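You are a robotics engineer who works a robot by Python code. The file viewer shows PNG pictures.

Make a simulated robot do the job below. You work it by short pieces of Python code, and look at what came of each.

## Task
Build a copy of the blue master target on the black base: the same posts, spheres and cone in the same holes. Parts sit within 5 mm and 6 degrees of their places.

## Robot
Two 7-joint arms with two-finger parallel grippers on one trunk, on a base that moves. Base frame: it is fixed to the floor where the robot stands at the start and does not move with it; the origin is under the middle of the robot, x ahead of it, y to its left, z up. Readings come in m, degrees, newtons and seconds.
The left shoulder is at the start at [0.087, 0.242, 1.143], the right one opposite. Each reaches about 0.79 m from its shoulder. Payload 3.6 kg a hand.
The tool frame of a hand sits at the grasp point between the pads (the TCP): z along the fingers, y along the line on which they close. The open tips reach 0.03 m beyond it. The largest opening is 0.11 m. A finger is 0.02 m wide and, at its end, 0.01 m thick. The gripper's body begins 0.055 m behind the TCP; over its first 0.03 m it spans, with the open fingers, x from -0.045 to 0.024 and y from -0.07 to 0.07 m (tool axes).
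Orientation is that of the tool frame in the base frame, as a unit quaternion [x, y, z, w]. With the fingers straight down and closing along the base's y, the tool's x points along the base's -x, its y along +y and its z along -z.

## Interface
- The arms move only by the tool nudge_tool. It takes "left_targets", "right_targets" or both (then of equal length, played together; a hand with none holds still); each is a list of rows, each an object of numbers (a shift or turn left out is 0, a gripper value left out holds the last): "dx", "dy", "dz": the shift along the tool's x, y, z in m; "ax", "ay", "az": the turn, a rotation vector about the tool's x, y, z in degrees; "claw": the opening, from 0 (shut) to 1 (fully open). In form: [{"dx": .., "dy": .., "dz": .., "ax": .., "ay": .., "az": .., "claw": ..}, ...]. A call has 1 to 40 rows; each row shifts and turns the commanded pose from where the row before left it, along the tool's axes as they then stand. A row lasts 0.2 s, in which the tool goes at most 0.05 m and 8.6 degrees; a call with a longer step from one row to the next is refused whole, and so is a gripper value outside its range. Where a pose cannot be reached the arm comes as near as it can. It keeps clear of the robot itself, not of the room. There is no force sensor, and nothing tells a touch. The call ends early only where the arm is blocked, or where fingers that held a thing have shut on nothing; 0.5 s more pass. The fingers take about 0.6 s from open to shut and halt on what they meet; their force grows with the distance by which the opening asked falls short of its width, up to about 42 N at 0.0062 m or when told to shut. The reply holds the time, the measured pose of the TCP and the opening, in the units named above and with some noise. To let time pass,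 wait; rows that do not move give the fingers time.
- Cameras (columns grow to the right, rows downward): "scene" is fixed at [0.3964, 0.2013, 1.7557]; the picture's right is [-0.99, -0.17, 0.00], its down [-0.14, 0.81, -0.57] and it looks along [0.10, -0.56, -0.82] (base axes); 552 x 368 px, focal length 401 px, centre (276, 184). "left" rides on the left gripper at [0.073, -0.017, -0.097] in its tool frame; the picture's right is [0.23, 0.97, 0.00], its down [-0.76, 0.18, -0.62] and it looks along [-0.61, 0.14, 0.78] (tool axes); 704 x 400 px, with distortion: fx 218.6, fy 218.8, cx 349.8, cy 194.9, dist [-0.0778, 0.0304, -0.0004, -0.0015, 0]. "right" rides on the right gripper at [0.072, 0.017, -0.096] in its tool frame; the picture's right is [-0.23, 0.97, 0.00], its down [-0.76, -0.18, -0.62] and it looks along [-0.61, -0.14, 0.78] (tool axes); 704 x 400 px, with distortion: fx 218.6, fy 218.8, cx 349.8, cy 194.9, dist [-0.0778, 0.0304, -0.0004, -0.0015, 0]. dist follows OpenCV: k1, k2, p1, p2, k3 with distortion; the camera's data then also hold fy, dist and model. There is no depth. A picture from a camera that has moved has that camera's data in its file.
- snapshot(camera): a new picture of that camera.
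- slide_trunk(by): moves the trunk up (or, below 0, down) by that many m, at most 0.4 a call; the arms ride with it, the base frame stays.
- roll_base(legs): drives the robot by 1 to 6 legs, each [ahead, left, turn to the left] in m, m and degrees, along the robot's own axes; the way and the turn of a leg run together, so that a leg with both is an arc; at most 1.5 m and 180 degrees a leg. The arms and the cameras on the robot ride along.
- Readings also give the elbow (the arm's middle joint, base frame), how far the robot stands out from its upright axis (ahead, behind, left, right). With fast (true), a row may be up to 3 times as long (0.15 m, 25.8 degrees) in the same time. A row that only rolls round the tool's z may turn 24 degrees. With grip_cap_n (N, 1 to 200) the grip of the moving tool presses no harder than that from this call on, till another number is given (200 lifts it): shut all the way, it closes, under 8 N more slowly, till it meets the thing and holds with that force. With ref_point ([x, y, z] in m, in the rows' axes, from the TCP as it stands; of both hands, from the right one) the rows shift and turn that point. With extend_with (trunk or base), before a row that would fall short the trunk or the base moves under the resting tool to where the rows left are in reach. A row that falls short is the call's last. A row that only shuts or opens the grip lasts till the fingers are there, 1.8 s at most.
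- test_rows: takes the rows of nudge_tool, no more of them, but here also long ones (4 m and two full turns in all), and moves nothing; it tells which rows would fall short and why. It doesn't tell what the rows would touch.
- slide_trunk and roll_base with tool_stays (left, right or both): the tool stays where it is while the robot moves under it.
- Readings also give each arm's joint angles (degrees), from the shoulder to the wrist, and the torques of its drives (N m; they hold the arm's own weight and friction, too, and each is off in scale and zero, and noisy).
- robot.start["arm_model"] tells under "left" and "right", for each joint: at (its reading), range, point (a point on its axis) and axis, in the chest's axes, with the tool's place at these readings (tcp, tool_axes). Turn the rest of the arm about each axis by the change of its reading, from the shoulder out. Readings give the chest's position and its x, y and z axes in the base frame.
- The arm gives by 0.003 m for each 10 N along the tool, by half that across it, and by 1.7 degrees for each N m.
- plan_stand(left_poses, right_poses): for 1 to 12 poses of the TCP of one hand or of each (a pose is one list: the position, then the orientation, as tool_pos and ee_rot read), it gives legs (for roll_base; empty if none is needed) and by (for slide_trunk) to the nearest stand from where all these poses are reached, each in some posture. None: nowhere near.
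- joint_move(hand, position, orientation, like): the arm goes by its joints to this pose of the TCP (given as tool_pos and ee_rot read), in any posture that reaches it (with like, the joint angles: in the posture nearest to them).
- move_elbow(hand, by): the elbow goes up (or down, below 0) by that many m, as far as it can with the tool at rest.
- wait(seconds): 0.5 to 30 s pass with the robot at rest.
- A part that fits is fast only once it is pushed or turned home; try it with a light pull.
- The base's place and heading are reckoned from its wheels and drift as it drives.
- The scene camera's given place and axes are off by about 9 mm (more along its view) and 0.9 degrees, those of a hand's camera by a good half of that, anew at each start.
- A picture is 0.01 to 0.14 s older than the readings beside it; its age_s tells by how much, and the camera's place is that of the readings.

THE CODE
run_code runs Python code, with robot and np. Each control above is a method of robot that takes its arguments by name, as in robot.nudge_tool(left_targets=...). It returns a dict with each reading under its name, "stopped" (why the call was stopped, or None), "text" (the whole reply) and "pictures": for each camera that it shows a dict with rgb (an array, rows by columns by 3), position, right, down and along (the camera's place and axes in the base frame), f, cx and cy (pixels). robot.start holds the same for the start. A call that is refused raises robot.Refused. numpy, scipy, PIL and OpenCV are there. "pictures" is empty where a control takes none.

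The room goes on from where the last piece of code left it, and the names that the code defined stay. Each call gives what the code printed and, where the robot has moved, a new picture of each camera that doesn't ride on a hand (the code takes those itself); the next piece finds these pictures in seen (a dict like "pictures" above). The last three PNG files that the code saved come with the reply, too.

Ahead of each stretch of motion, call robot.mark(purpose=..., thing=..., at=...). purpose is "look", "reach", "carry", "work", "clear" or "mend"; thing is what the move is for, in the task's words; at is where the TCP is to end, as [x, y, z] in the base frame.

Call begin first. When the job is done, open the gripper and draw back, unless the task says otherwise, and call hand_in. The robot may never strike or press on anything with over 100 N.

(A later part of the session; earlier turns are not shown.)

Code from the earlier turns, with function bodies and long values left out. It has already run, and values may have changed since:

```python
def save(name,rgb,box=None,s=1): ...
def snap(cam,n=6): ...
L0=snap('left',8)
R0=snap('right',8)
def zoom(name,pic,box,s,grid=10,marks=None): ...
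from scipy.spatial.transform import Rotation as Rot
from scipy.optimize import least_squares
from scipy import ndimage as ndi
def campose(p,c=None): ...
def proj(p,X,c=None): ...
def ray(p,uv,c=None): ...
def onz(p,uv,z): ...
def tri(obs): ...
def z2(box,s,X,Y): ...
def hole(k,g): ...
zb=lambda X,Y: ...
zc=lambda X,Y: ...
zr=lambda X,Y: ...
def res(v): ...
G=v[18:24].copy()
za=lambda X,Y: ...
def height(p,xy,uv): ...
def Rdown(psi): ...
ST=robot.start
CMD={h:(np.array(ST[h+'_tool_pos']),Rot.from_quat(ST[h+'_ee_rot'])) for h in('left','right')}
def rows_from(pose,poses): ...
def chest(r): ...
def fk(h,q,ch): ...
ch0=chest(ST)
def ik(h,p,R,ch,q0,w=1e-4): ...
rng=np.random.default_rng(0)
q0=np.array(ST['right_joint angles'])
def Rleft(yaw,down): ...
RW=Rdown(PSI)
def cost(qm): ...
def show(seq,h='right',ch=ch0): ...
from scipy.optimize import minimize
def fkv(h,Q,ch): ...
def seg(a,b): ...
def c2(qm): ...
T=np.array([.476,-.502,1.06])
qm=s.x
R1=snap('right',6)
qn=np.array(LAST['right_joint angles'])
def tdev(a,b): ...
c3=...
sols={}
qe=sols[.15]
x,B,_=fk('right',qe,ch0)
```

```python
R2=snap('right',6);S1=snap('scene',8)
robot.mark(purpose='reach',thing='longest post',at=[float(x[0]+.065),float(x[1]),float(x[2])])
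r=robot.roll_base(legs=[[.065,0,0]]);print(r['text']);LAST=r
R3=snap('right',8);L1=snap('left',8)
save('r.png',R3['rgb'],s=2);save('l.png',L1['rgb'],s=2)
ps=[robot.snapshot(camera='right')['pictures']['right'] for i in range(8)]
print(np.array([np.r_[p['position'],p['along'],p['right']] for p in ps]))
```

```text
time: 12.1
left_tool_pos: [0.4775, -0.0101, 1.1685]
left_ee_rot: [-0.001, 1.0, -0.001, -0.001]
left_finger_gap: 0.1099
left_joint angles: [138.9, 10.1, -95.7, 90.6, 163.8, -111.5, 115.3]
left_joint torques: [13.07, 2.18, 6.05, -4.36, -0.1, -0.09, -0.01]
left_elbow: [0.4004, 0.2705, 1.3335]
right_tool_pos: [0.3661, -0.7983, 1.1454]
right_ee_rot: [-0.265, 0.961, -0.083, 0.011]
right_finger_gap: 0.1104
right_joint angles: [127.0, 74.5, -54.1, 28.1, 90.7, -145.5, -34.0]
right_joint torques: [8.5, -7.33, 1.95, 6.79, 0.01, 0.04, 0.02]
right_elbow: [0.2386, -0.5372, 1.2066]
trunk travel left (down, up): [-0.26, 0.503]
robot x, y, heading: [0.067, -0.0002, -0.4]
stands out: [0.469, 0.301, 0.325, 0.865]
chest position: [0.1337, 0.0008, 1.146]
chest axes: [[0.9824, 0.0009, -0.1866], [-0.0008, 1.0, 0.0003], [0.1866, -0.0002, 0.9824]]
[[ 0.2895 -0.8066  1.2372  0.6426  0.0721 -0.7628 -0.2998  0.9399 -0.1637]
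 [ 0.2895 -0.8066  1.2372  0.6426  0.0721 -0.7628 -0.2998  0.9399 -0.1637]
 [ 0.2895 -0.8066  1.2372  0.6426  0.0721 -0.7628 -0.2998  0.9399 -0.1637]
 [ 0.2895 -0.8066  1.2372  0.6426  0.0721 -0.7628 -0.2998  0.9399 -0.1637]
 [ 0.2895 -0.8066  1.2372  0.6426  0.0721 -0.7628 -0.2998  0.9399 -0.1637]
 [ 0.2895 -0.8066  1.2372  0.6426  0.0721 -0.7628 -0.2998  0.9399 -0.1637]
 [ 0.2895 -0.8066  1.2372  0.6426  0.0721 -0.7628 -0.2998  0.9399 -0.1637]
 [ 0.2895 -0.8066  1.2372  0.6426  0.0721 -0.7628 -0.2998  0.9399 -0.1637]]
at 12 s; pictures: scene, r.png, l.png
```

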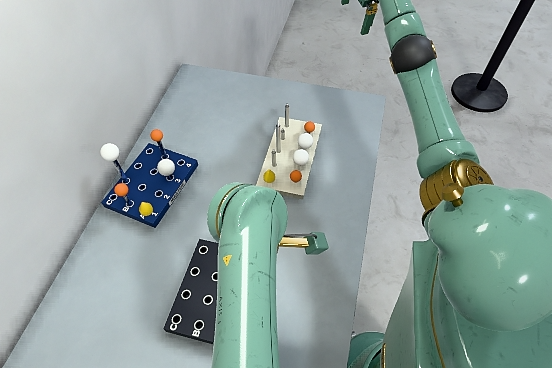

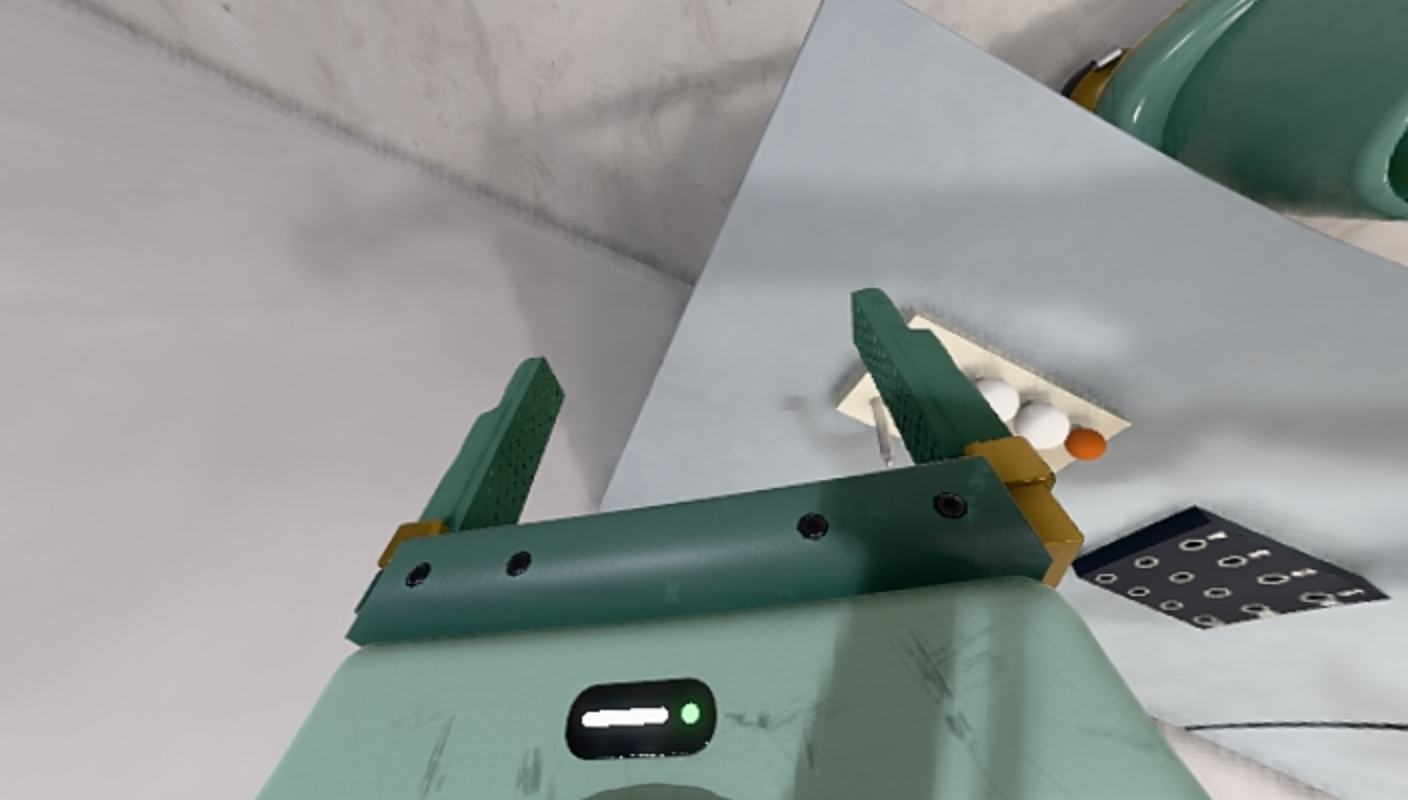

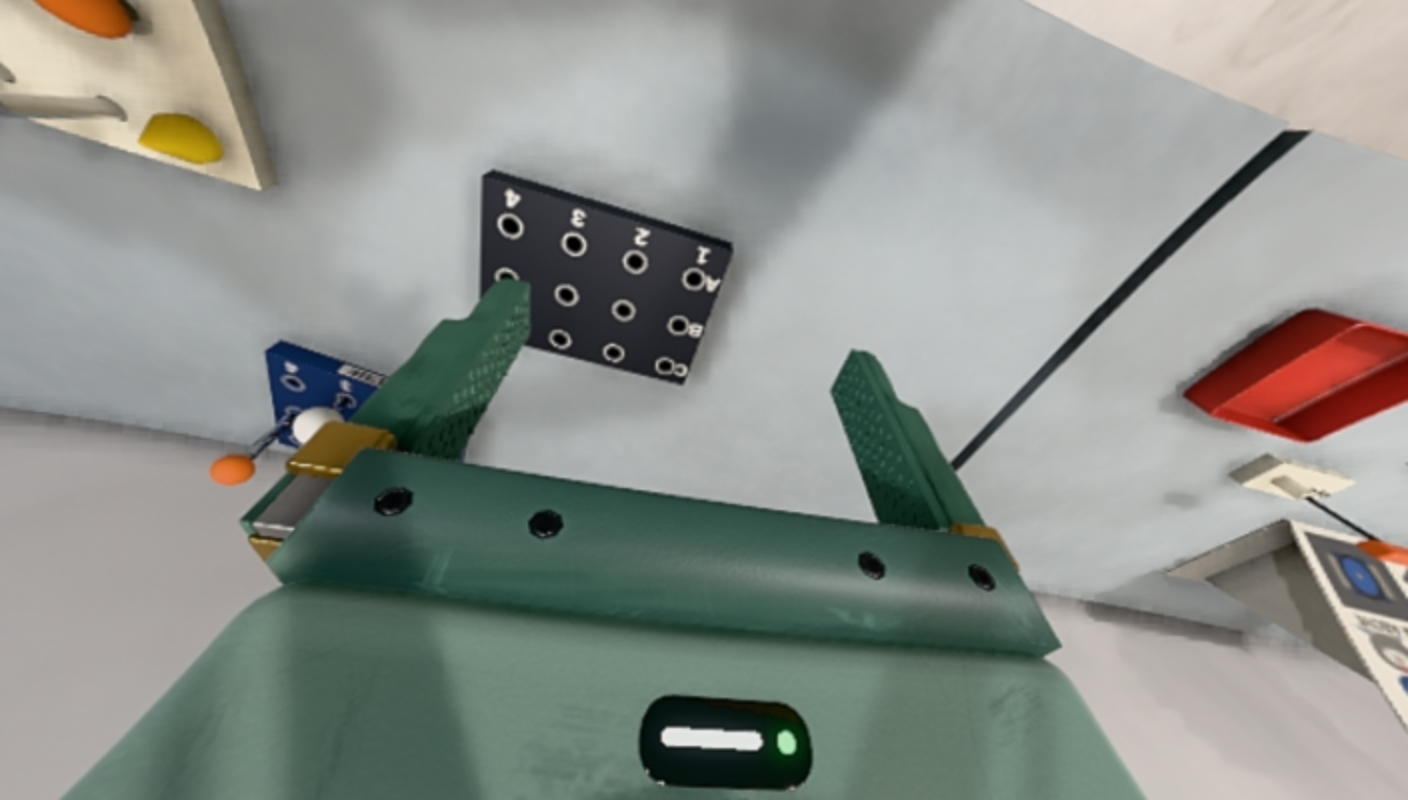

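```python
from scipy.spatial.transform import Slerp
def meas(r,h): return np.array(r[h+'_tool_pos']),Rot.from_quat(r[h+'_ee_rot'])
Z6=np.zeros(6)
TC={}
for h,lst in(('left',[(L0,ST),(L1,LAST)]),('right',[(R0,ST),(R3,LAST)])):
    o_=[];r_=[]
    for p,rd in lst:
        o,R=campose(p,Z6);t,Rt=meas(rd,h);o_.append(Rt.inv().apply(o-t));r_.append(Rt.inv()*Rot.from_matrix(R));print(h,o_[-1],r_[-1].as_rotvec(degrees=True))
    TC[h]=(np.mean(o_,0),Rot.concatenate(r_).mean())
def fakepic(h,t,Rt):
    p=dict(L0 if h=='left' else R0);R=(Rt*TC[h][1]).as_matrix();p.update(position=t+Rt.apply(TC[h][0]),right=R[:,0],down=R[:,1],along=R[:,2]);return p
RL=Rleft(-70,30);camL=np.array([.452,.232,.95]);PL=camL-RL.apply(TC['left'][0]);print(PL,[PL+RL.apply([0,s,.03]) for s in(-.065,.065)])
fp=fakepic('left',PL,RL);mk=[]
for k,hh in(('A1',.04),('B1',.06),('C2',.11),('A3',.035),('B4',.085)):
    for z in np.linspace(0,hh,6):mk.append(proj(fp,hole(k,G)+[0,0,z]))
zoom('a.png',L0,(150,50,550,300),3,50,mk)
```

```text
left [ 0.0721 -0.0178 -0.0974] [-32.6043 -25.7546  73.7483]
left [ 0.072  -0.0158 -0.097 ] [-32.6782 -25.8061  73.7593]
right [ 0.0723  0.0166 -0.0957] [-27.3939 -34.4556  98.699 ]
right [ 0.0722  0.0167 -0.0942] [-27.4921 -34.3589  98.7527]
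[0.5089 0.1248 0.9638] [array([0.4567, 0.0781, 0.9488]), array([0.5788, 0.1226, 0.9488])]
at 12 s; pictures: a.png
```

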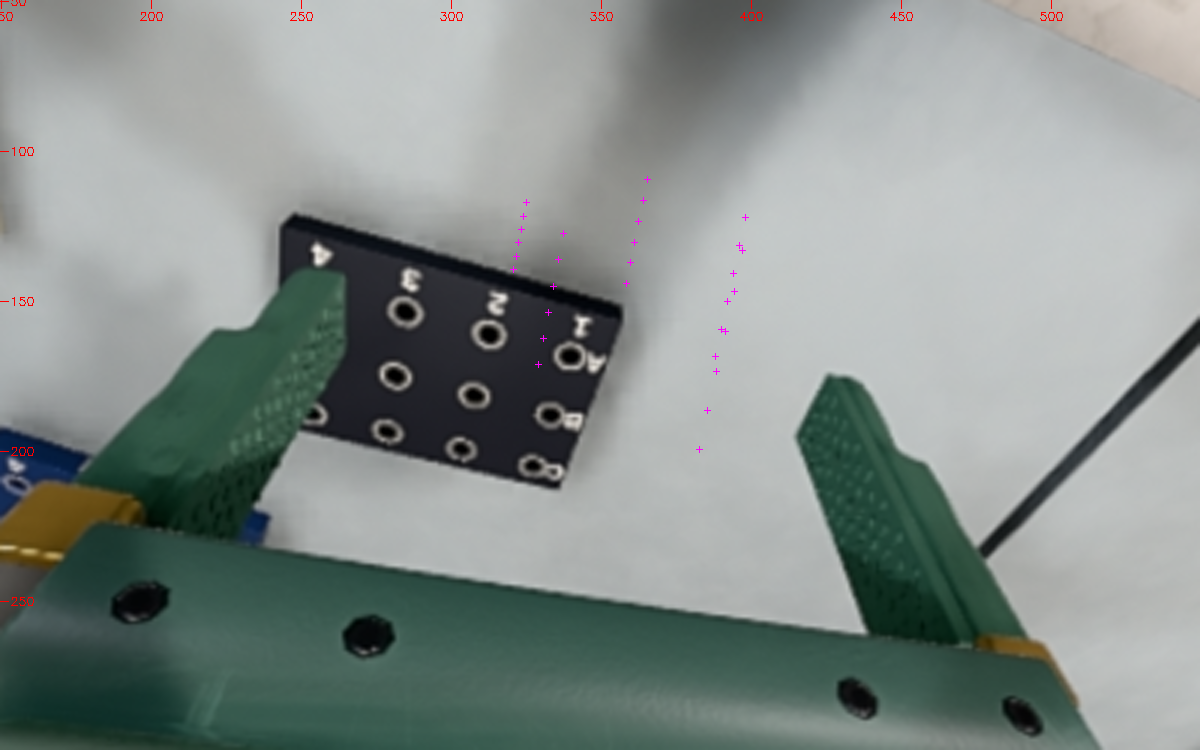

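```python
def path(start,way,step=.04,astep=7.,blend=.02,n=None,claw=None,claw0=None):
    P=[np.array(start[0],float)]+[np.array(w[0],float) for w in way];Rs=[start[1]]+[w[1] for w in way]
    pts=[P[0]]
    for i in range(1,len(P)-1):
        a=P[i]-P[i-1];b=P[i+1]-P[i];la,lb=np.linalg.norm(a),np.linalg.norm(b);r_=min(blend,la/2,lb/2)
        A=P[i]-a/la*r_;Bp=P[i]+b/lb*r_
        pts+=[(1-t)**2*A+2*t*(1-t)*P[i]+t*t*Bp for t in np.linspace(0,1,9)]
    pts=np.array(pts+[P[-1]]);s=np.r_[0,np.cumsum(np.linalg.norm(np.diff(pts,axis=0),axis=1)+1e-9)]
    ang=np.degrees((Rs[0].inv()*Rs[-1]).magnitude())
    m=max(s[-1]/step,ang/astep)
    if n is None:n=int(np.ceil(m+(1.9 if m>1.5 else 0)))
    n=max(n,1)
    w=np.array([min(1,.35*(i+1),.35*(n-i)) for i in range(n)]);u=np.cumsum(w)/w.sum()
    sl=Slerp([0,1],Rot.concatenate([Rs[0],Rs[-1]]));out=[]
    for t in u:
        c=None if claw is None else (claw if claw0 is None else claw0+(claw-claw0)*min(1,t*1.3))
        out.append((np.array([np.interp(t*s[-1],s,pts[:,k]) for k in range(3)]),sl(min(t,1.)),c))
    return out
LOG=[]
def run(right=None,left=None,**kw):
    global LAST
    a={}
    if right:a['right_targets']=rows_from(CMD['right'],right)
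    if left:a['left_targets']=rows_from(CMD['left'],left)
    r=robot.nudge_tool(**a,**kw);LAST=r
    for h,w in(('right',right),('left',left)):
        if w:
            CMD[h]=(np.array(w[-1][0]),w[-1][1]);p,R=meas(r,h)
            print(h,'t',r['time'],'pos',p,'err mm',np.round((p-CMD[h][0])*1e3,1),'deg',np.round((R*CMD[h][1].inv()).as_rotvec(degrees=True),2),'gap',r[h+'_finger_gap'],'\n   q',r[h+'_joint angles'],'tq',r[h+'_joint torques'],'chest z',r['chest position'][2])
    if r['stopped']:print('STOPPED',r['stopped'],r['text'])
    LOG.append((dict(CMD),r));return r
V={}
def view(name,h='right',n=6):
    p=snap(h,n);p['tcp']=meas(LAST,h);p['cmd']=CMD[h];p['q']=LAST[h+'_joint angles'];p['gap']=LAST[h+'_finger_gap'];p['name']=name;V[name]=p
    o,R=campose(p,Z6);t,Rt=p['tcp'];print(name,'cam in tool',Rt.inv().apply(o-t),(Rt.inv()*Rot.from_matrix(R)).as_rotvec(degrees=True))
    return p
CMD={h:meas(LAST,h) for h in CMD}
for nm,p,h in(('R3',R3,'right'),('L1',L1,'left')):p.update(tcp=meas(LAST,h),cmd=CMD[h],name=nm,gap=.11);V[nm]=p
W1=np.array([.475,-.61,1.065])
lp=path(CMD['left'],[([.5,.11,1.07],RL),(PL,RL)],astep=7.5,blend=.05);n=len(lp)
rp=path(CMD['right'],[(W1,RW)],n=n,claw=.33,claw0=1)
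t=robot.test_rows(right_targets=rows_from(CMD['right'],rp),left_targets=rows_from(CMD['left'],lp))['text'];print(n,t)
if t.startswith('every'):
    robot.mark(purpose='reach',thing='longest post',at=list(map(float,W1)))
    r=run(rp,lp);print(r['pictures'].keys())
    save('r.png',view('R4')['rgb'],s=2);save('l.png',view('L2','left')['rgb'][::-1,::-1],s=2)
```

```text
14 every row is in reach
right t 15.4 pos [ 0.4734 -0.6128  1.0641] err mm [-1.6 -2.8 -0.9] deg [ 0.   -0.   -0.09] gap 0.0379 
   q [99.1, 84.6, -66.6, 78.4, 142.8, -144.7, 15.6] tq [10.03, 0.03, 8.61, 0.84, 0.04, 0.1, -0.07] chest z 1.1464
left t 15.4 pos [0.5094 0.1264 0.9625] err mm [ 0.5  1.6 -1.3] deg [ 0.23 -0.17  0.16] gap 0.1099 
   q [66.8, 66.0, -69.1, 128.4, 99.2, -36.6, -10.2] tq [10.19, 2.49, 7.03, 1.14, 0.05, 0.56, -0.03] chest z 1.1464
dict_keys([])
R4 cam in tool [ 0.0722  0.018  -0.0948] [-27.5456 -34.6058  98.8192]
L2 cam in tool [ 0.0724 -0.0171 -0.0971] [-32.3817 -25.9201  73.6873]
at 15 s; pictures: scene, r.png, l.png
```

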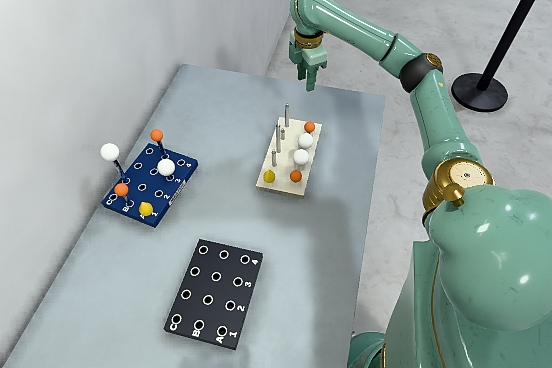

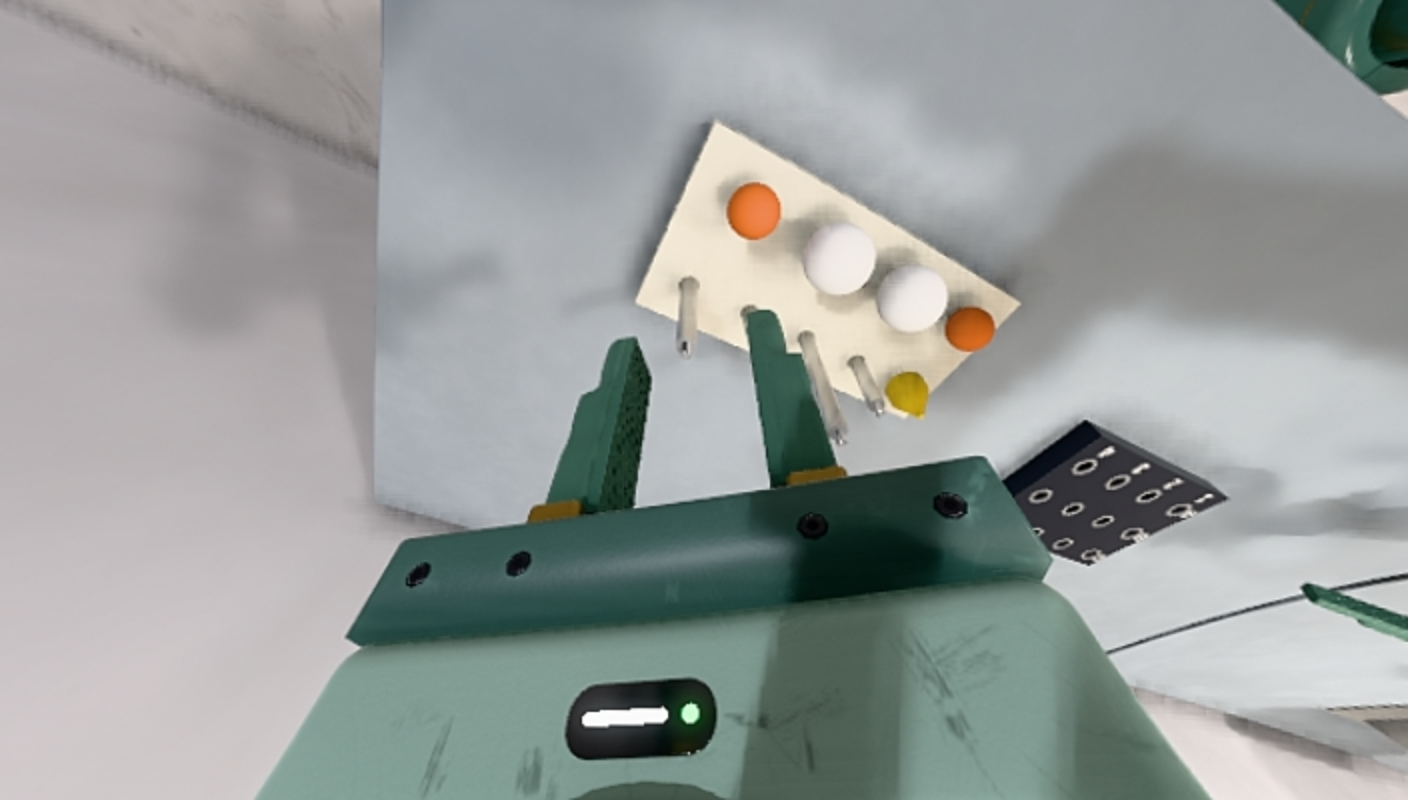

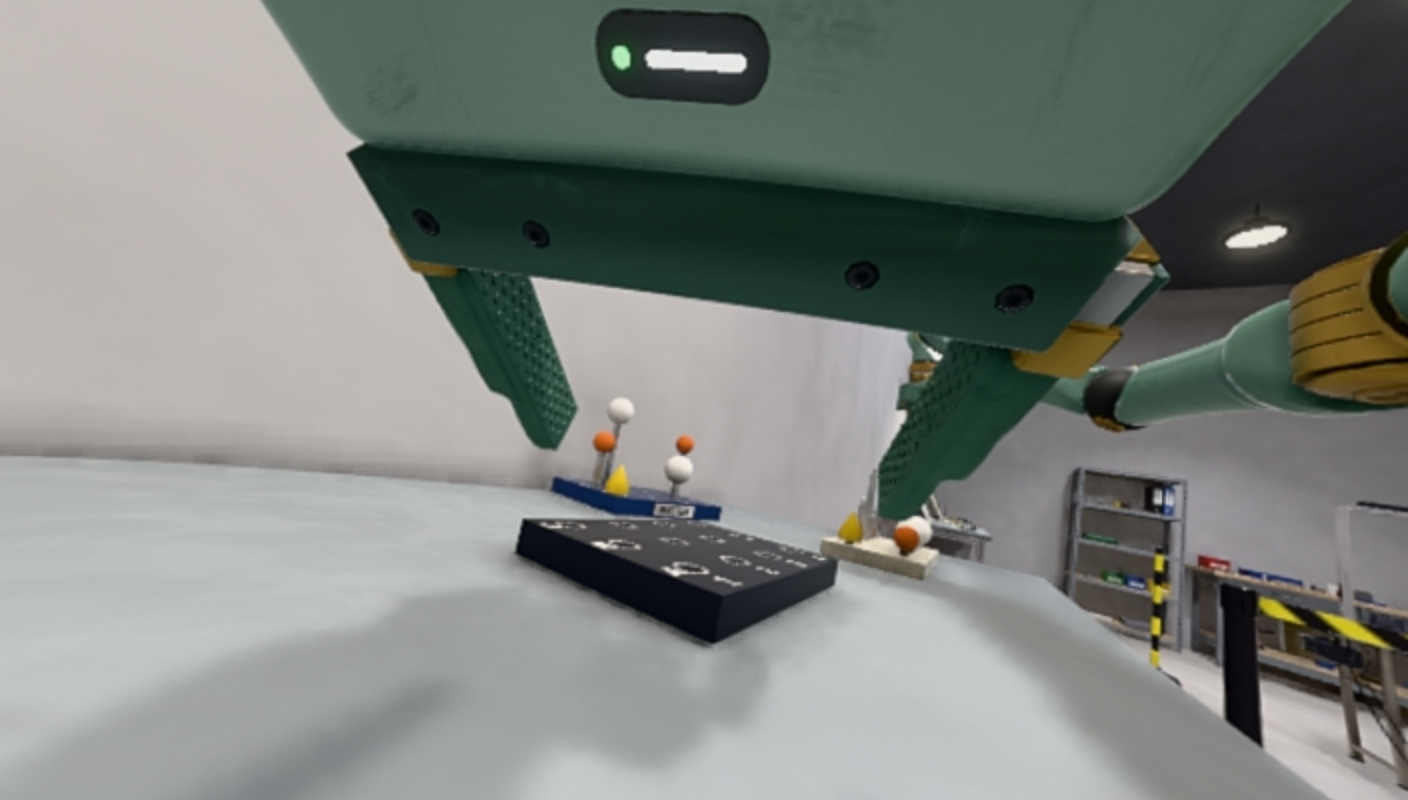

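```python
S2=snap('scene',10)
EST={'p3':[.5277,-.602,.876+.0806],'p1':[.5322,-.5517,.876+.031],'p4':[.5363,-.5024,.876+.105],'p2':[.5395,-.4529,.876+.056],'o2':[.4599,-.5881,.898],'w2':[.4643,-.5303,.904],'w1':[.4678,-.4709,.904],'o1':[.4736,-.4096,.898]}
mk=[proj(V['R4'],v) for v in EST.values()]+[proj(V['R4'],[*EST[k][:2],.876]) for k in('p1','p2','p3','p4')]
zoom('a.png',V['R4'],(310,55,520,230),6,10,mk)
zoom('b.png',V['L2']['rgb'][::-1,::-1],(250,190,480,330),6,0)
zoom('c.png',V['R4'],(495,200,620,290),9,10,[proj(V['R4'],hole(a+b,G)) for a in 'ABC' for b in '1234'])
```

```text
at 15 s; pictures: a.png, b.png, c.png
```

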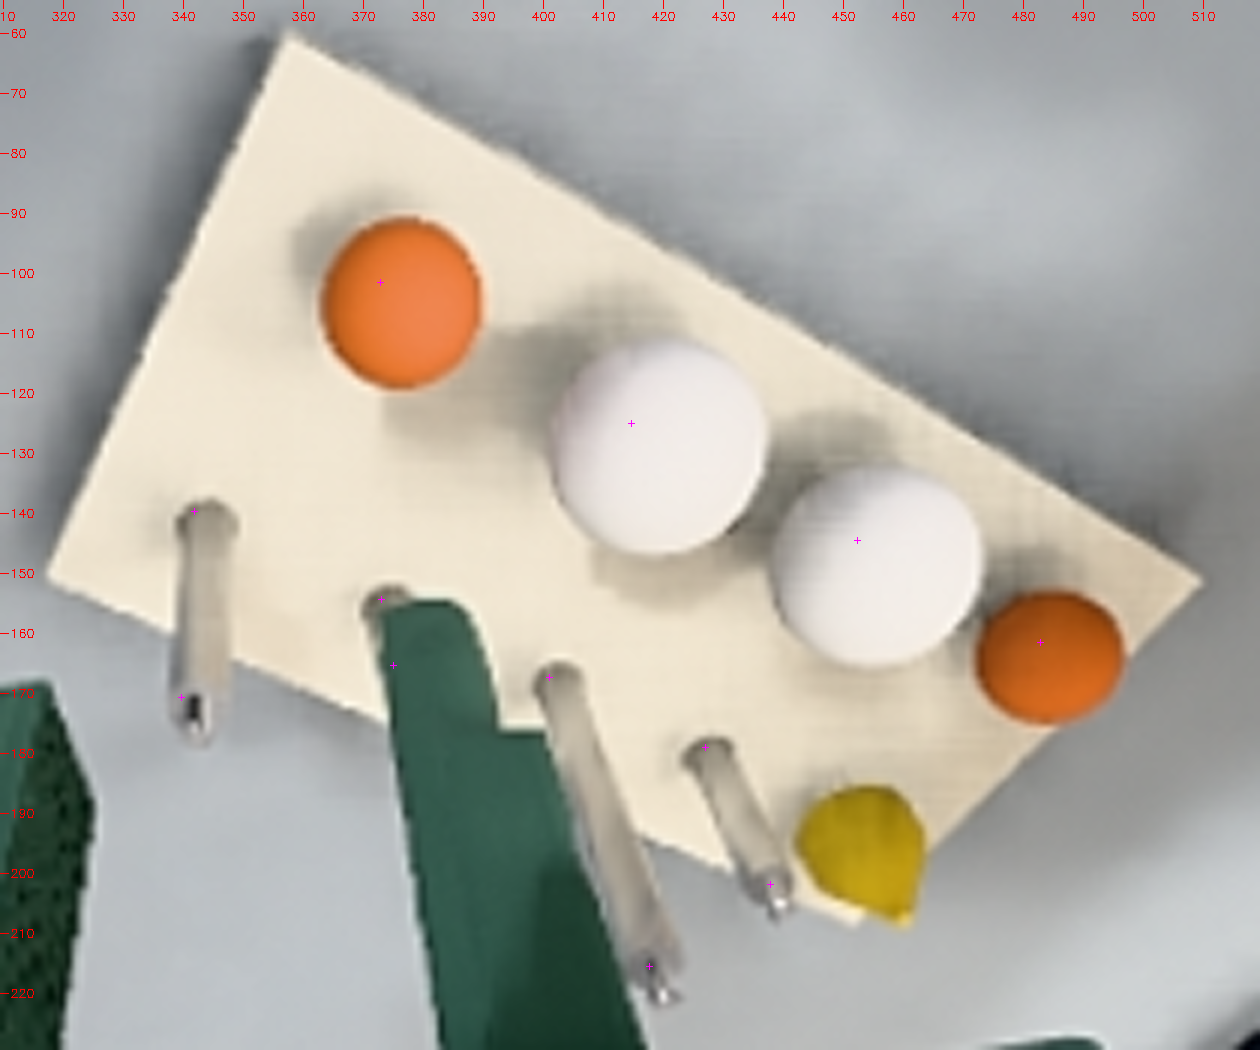

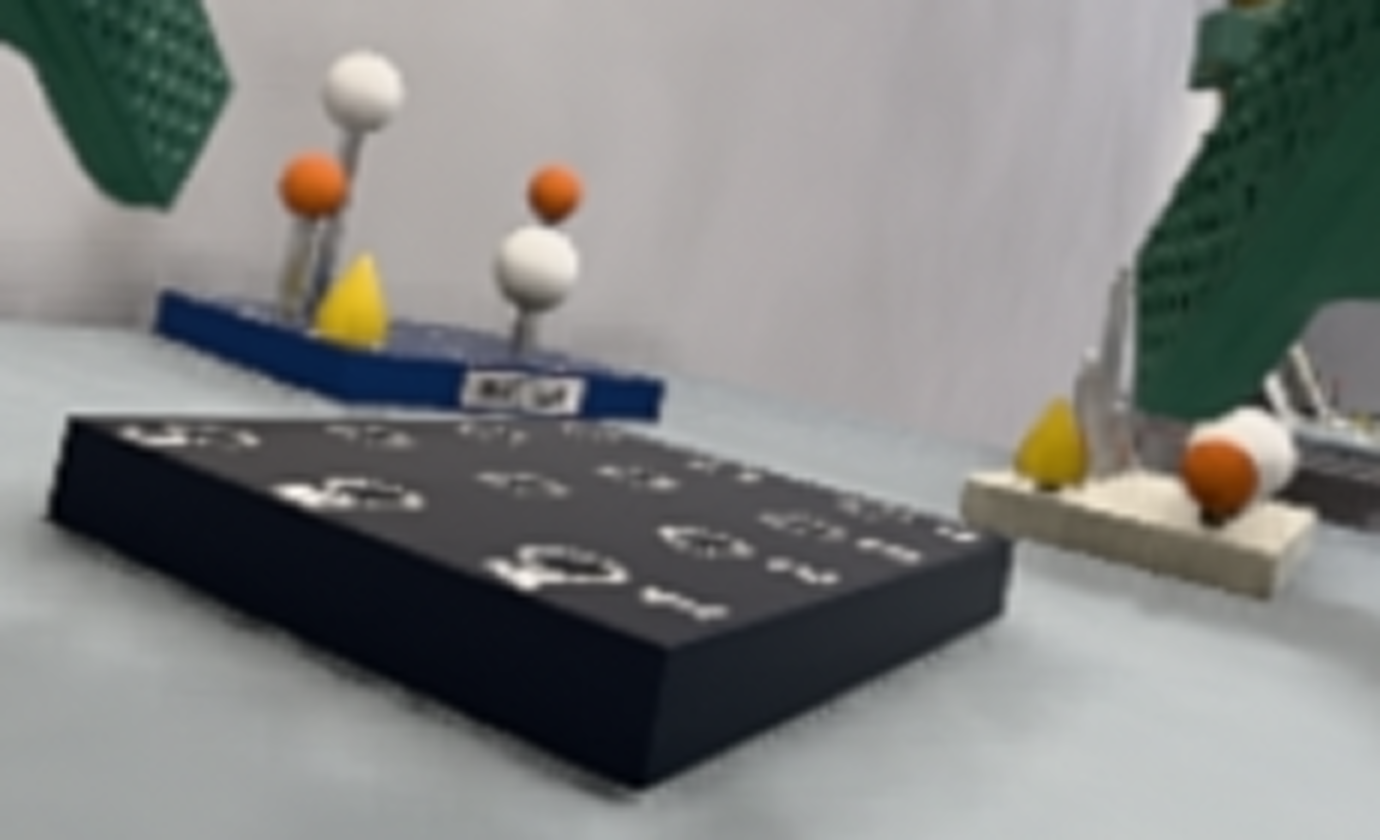

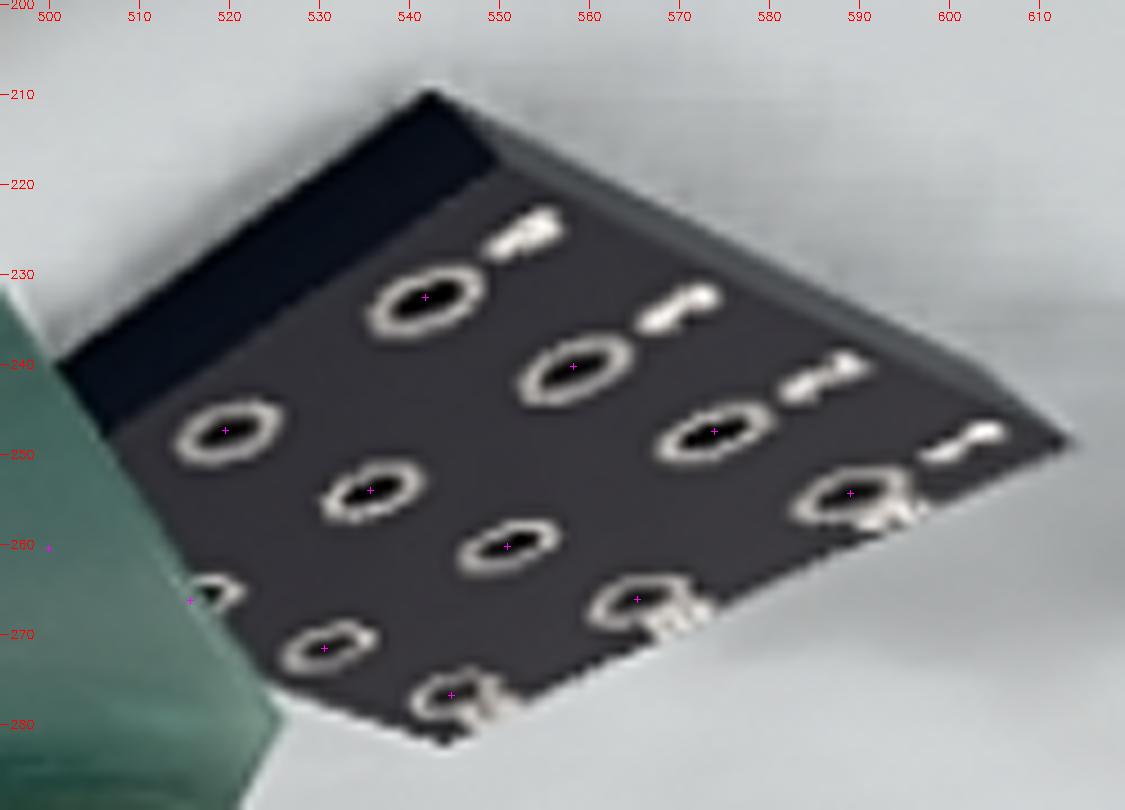

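```python
robot.mark(purpose='reach',thing='longest post',at=[.537,-.501,1.035])
r=run(path(CMD['right'],[([.538,-.500,1.036],RW)]))
p=view('R5');view('L3','left')
mk=[proj(p,v) for v in EST.values()]+[proj(p,[*EST[k][:2],.876]) for k in('p1','p2','p3','p4')]
zoom('a.png',p,(200,0,520,260),4,20,mk)
print(fk('right',r['right_joint angles'],chest(r))[0])
```

```text
right t 16.9 pos [ 0.5364 -0.5006  1.0355] err mm [-1.6 -0.6 -0.5] deg [ 0.03 -0.11 -0.2 ] gap 0.0379 
   q [95.7, 75.0, -68.6, 88.9, 138.8, -135.3, 29.2] tq [12.48, 0.99, 9.43, 1.06, 0.01, 0.09, -0.02] chest z 1.1464
R5 cam in tool [ 0.0725  0.0153 -0.0949] [-27.3431 -34.5766  98.6863]
L3 cam in tool [ 0.0722 -0.0177 -0.0972] [-32.5511 -25.6679  73.7461]
[ 0.5353 -0.5002  1.0357]
at 17 s; pictures: scene, a.png
```

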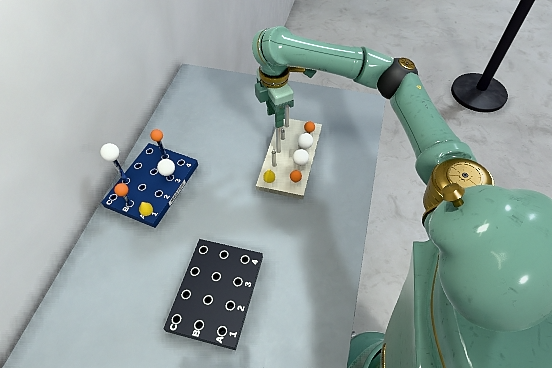

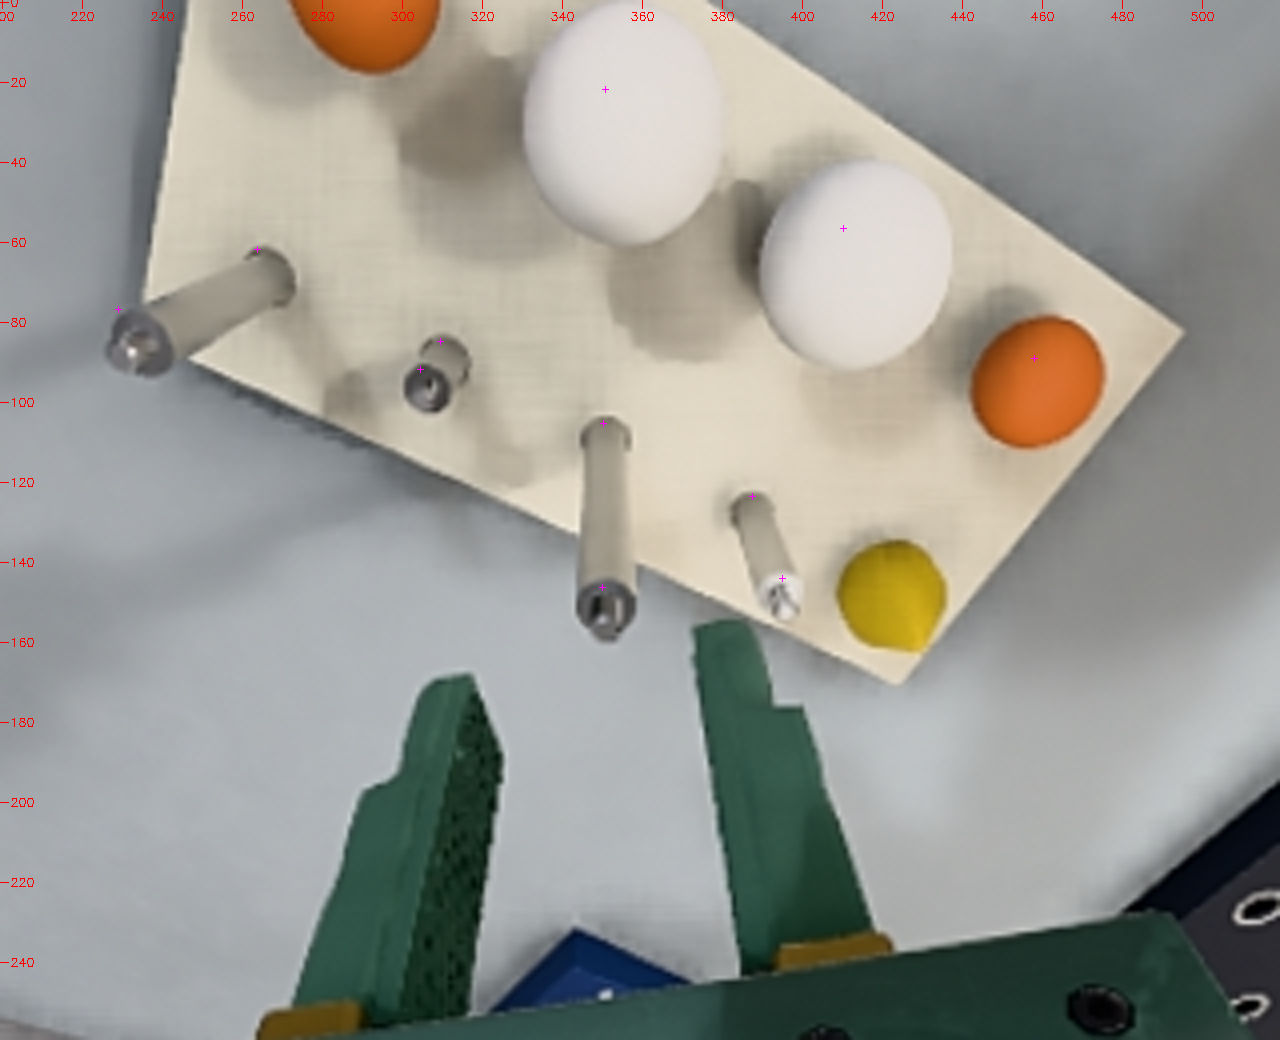

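```python
for nm,p,h,rd in(('R0',R0,'right',ST),('L0',L0,'left',ST)):p.update(tcp=meas(rd,h),name=nm,gap=.11);V[nm]=p
S2['name']='S2';V['S2']=S2
def samp(p,uv):
    uv=np.asarray(uv);return np.stack([ndi.map_coordinates(p['sp'][c],[uv[...,1],uv[...,0]],order=3,prefilter=False,mode='nearest') for c in range(3)],-1)
def prep(p):
    if 'sp' in p:return
    f=p['fl'];p['sp']=[ndi.spline_filter(f[...,c]) for c in range(3)]
    g=(f[...,1]>f[...,0]*1.15+3)&(f[...,1]>f[...,2]*1.04+1);g=ndi.binary_opening(g,iterations=1);g=ndi.binary_closing(g,iterations=2)
    g=ndi.binary_dilation(g,iterations=3);g[:2]=g[-2:]=True;g[:,:2]=g[:,-2:]=True;p['bad']=g
def ok(p,uv):
    uv=np.nan_to_num(uv,nan=-1);H,W=p['bad'].shape;u=np.clip(np.round(uv[...,0]),0,W-1).astype(int);v=np.clip(np.round(uv[...,1]),0,H-1).astype(int);return ~p['bad'][v,u]
def edges(p,uv,nrm,w=3,thr=4):
    prep(p);t=np.arange(-w-.5,w+.51,.1);I=samp(p,uv[:,None]+nrm[:,None]*t[None,:,None]);g=np.linalg.norm(I[:,10:]-I[:,:-10],axis=2);t=t[5:-5]
    k=g.argmax(1);e=uv+nrm*t[k][:,None];good=(k>0)&(k<len(t)-1)&(g.max(1)>thr)&ok(p,e)&ok(p,uv);return e,good
def camray(p,uv):
    o,d=ray(p,uv);return d@campose(p)[1]
def circ(o,d,a,n=72):
    u=np.cross(d,[.1,.2,1.]);u/=np.linalg.norm(u);v=np.cross(d,u);t=np.linspace(0,2*np.pi,n,endpoint=False)[:,None]
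    return o+d*np.cos(a)+np.sin(a)*(u*np.cos(t)+v*np.sin(t))
def fitsphere(p,C,r,ws=(8,3,1.5)):
    o,R=campose(p);d=C-o;a=np.arcsin(r/np.linalg.norm(d));d=d/np.linalg.norm(d);a0=a
    if d@R[:,2]<.35:return None
    for w in ws:
        uv=proj(p,circ(o,d,a));n=proj(p,circ(o,d,a*1.01))-uv;n/=np.linalg.norm(n,axis=1,keepdims=True);e,g=edges(p,uv,n,min(w,.6*a*p['f']))
        if g.sum()<20:return None
        D=ray(p,e[g])[1];best=None
        for i in range(150):
            try:m=np.linalg.solve(D[rng.choice(len(D),3,replace=False)],np.ones(3))
            except:continue
            nm=np.linalg.norm(m)
            if nm<=1:continue
            aa=np.arccos(1/nm)
            if abs(aa/a0-1)>.13:continue
            inl=np.abs(np.arccos(np.clip(D@m/nm,-1,1))-aa)*p['f']<.3
            if best is None or inl.sum()>best.sum():best=inl
        if best is None:return None
        m=np.linalg.lstsq(D[best],np.ones(best.sum()),rcond=None)[0];d=m/np.linalg.norm(m);a=np.arccos(1/np.linalg.norm(m))
    return proj(p,o+d),a,int(best.sum()),e[g][best]
def fitline(p,A,B,r=0,ws=(5,1.5),n=40):
    o,R=campose(p);N=np.cross(A-o,B-o);N/=np.linalg.norm(N);X=A+np.linspace(.04,.96,n)[:,None]*(B-A)+N*r;D=X-o;D/=np.linalg.norm(D,axis=1,keepdims=True)
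    D=D[D@R[:,2]>.4]
    if len(D)<8:return None
    for w in ws:
        uv=proj(p,o+D);tg=np.gradient(uv,axis=0);nr=np.stack([-tg[:,1],tg[:,0]],1);nr/=np.linalg.norm(nr,axis=1,keepdims=True);e,g=edges(p,uv,nr,w)
        if g.sum()<8:return None
        E=ray(p,e[g])[1];best=None
        for i in range(80):
            a,b=E[rng.choice(len(E),2,replace=False)];m=np.cross(a,b);m/=np.linalg.norm(m)
            if abs(m@N)<.99:continue
            inl=np.abs(E@m)*p['f']<.3
            if best is None or inl.sum()>best.sum():best=inl
        if best is None or best.sum()<8:return None
        m=np.linalg.svd(E[best])[2][2];D=D-np.outer(D@m,m)
    E=E[best];E=E-np.outer(E@m,m);k=len(E)//5
    return proj(p,o+E[[k,-1-k]]),int(best.sum()),e[g][best]
def fitring(p,C,sr=.005,rr=.0095):
    prep(p);o,R=campose(p);d=(C-o)/np.linalg.norm(C-o)
    if d@R[:,2]<.4:return None
    t=np.linspace(0,2*np.pi,48,endpoint=False);U=np.stack([np.cos(t),np.sin(t),0*t],1)
    if ok(p,proj(p,C+U*rr)).mean()<.8:return None
    gs=np.arange(-sr,sr+1e-6,.001);O=np.array([[a,b,0] for a in gs for b in gs]);I=lambda X:samp(p,proj(p,X)).mean(-1)
    sc=np.sort(I(C+O[:,None]+U*rr)-I(C+O[:,None]+U*.003),1)[:,:40].mean(1);c=C+O[sc.argmax()]
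    if sc.max()<25:return None
    for it in range(2):
        rs=np.arange(.006,.0125,.0001);J=I(c+U[:,None]*rs[None,:,None]);k=J.argmax(1);g=(k>0)&(k<len(rs)-1)&ok(p,proj(p,c+U*rr))
        if g.sum()<20:return None
        s=least_squares(lambda x:(U[g,:2]@x[:2]+x[2]-rs[k[g]])*1e3,[0,0,rr],loss='cauchy',f_scale=.3);c=c+[*s.x[:2],0]
    return proj(p,c),s.x[2],int((np.abs(s.fun)<.5).sum()),c
HK=[a+b for a in 'ABC' for b in '1234']
for nm,p in V.items():
    prep(p)
    if nm in('L2','L3'):continue
    out={k:fitring(p,hole(k,G),.006) for k in HK}
    print(nm,{k:(np.round((v[3]-hole(k,G))[:2]*1e3,1).tolist(),round(v[1]*1e3,1),v[2]) for k,v in out.items() if v})
z4=lambda X,Y:z2((310,55),6,X,Y)
print([onz(V['R4'],z4(*c),.876) for c in((287,32),(47,578),(1205,580),(860,927))])
def tool2w(p,X): t,R=p['tcp'];return t+R.apply(X)
p=V['R5'];zoom('a.png',p,(280,140,410,230),10,10,[proj(p,tool2w(p,[a,b*p['gap']/2,c])) for a in(-.01,.01) for b in(-1,1) for c in(.03,0,-.02)])
p=V['R0'];zoom('b.png',R1,(225,130,485,270),5,10,[proj(p,tool2w(p,[a,b*p['gap']/2,c])) for a in(-.01,.01) for b in(-1,1) for c in(.03,0,-.02)])
```

```text
R3 {'A1': ([0.2, 2.0], np.float64(8.9), 28), 'A2': ([0.3, 1.3], np.float64(9.3), 41), 'A3': ([0.1, 1.2], np.float64(9.2), 36), 'A4': ([0.5, 1.8], np.float64(9.2), 39), 'B1': ([-0.6, 0.5], np.float64(8.8), 32), 'B2': ([-0.3, 1.0], np.float64(9.6), 25), 'B3': ([-0.1, 1.1], np.float64(9.2), 33), 'B4': ([0.3, 1.9], np.float64(9.5), 20), 'C1': ([-1.3, -1.0], np.float64(8.6), 23), 'C2': ([-0.5, 0.9], np.float64(9.2), 23), 'C3': ([-0.5, 1.0], np.float64(9.2), 40), 'C4': ([-0.4, 1.5], np.float64(9.2), 38)}
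L1 {'A1': ([-0.2, 2.1], np.float64(9.3), 45), 'A2': ([0.0, 1.8], np.float64(9.4), 48), 'A3': ([0.2, 2.0], np.float64(9.4), 48), 'A4': ([-0.1, 1.7], np.float64(9.4), 47), 'B1': ([-0.3, 2.0], np.float64(9.3), 39), 'B2': ([0.0, 1.8], np.float64(9.4), 48), 'B3': ([0.5, 1.7], np.float64(9.4), 48), 'C1': ([0.2, 1.8], np.float64(9.3), 44), 'C2': ([0.2, 2.0], np.float64(9.5), 43), 'C3': ([0.3, 1.7], np.float64(9.4), 47)}
R4 {'A1': ([0.5, 0.9], np.float64(9.3), 31), 'A2': ([0.6, 0.6], np.float64(9.2), 39), 'A3': ([0.9, 1.5], np.float64(9.4), 36), 'A4': ([0.9, 1.6], np.float64(9.4), 43), 'B1': ([0.4, 1.0], np.float64(9.6), 24), 'B2': ([-0.2, 0.3], np.float64(8.9), 38), 'B3': ([0.3, 1.3], np.float64(9.1), 37), 'B4': ([0.4, 1.4], np.float64(9.3), 37), 'C1': ([0.3, 0.7], np.float64(9.6), 22), 'C2': ([-0.6, 0.4], np.float64(9.2), 33)}
R5 {'A1': ([2.6, 1.0], np.float64(9.2), 39), 'A2': ([3.3, 1.2], np.float64(9.4), 43), 'A3': ([3.2, 1.5], np.float64(9.4), 44), 'A4': ([3.5, 1.9], np.float64(9.3), 46), 'B1': ([2.8, 0.9], np.float64(9.2), 33), 'B2': ([2.9, 1.3], np.float64(9.1), 43), 'B3': ([3.0, 1.5], np.float64(9.2), 45), 'B4': ([3.3, 1.9], np.float64(9.3), 44), 'C1': ([2.4, 1.9], np.float64(9.6), 27), 'C2': ([2.4, 1.3], np.float64(9.2), 39)}
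R0 {'A1': ([-0.2, -0.5], np.float64(9.4), 35), 'A2': ([0.1, -0.5], np.float64(9.3), 38), 'A3': ([0.2, -0.1], np.float64(9.2), 38), 'A4': ([0.3, -0.3], np.float64(9.6), 32), 'B1': ([-0.0, -0.4], np.float64(9.1), 31), 'B2': ([-0.1, -0.1], np.float64(9.3), 33), 'B3': ([-0.0, -0.3], np.float64(9.3), 39), 'B4': ([0.3, -0.0], np.float64(9.2), 35), 'C1': ([-0.1, 0.0], np.float64(9.3), 29), 'C2': ([-0.0, -0.3], np.float64(9.5), 19), 'C3': ([0.4, 0.0], np.float64(9.5), 27), 'C4': ([0.1, 0.1], np.float64(9.0), 27)}
L0 {'A1': ([0.1, 0.3], np.float64(9.4), 46), 'A2': ([-0.1, 0.2], np.float64(9.4), 48), 'A3': ([-0.1, 0.1], np.float64(9.3), 47), 'B1': ([0.5, 0.4], np.float64(9.2), 42), 'B2': ([0.4, 0.0], np.float64(9.4), 47), 'B3': ([0.3, -0.1], np.float64(9.6), 45), 'C1': ([0.4, 0.1], np.float64(9.2), 35), 'C2': ([0.4, -0.1], np.float64(9.2), 42), 'C3': ([0.1, 0.0], np.float64(9.2), 46)}
S2 {'A1': ([-0.3, 0.2], np.float64(9.4), 47), 'A2': ([-0.3, 0.0], np.float64(9.3), 48), 'A3': ([-0.3, 0.1], np.float64(9.3), 41), 'A4': ([-0.2, -0.0], np.float64(9.3), 41), 'B1': ([-0.1, 0.3], np.float64(9.4), 48), 'B2': ([-0.1, 0.0], np.float64(9.5), 48), 'B3': ([-0.1, 0.1], np.float64(9.4), 48), 'B4': ([0.0, 0.1], np.float64(9.2), 47), 'C1': ([0.0, 0.5], np.float64(9.3), 44), 'C2': ([-0.0, 0.1], np.float64(9.4), 46), 'C3': ([0.1, 0.1], np.float64(9.3), 43), 'C4': ([0.1, 0.2], np.float64(9.4), 47)}
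[array([ 0.4292, -0.6199,  0.876 ]), array([ 0.5568, -0.6289,  0.876 ]), array([ 0.4493, -0.3638,  0.876 ]), array([ 0.5768, -0.3716,  0.876 ])]
at 17 s; pictures: a.png, b.png
```

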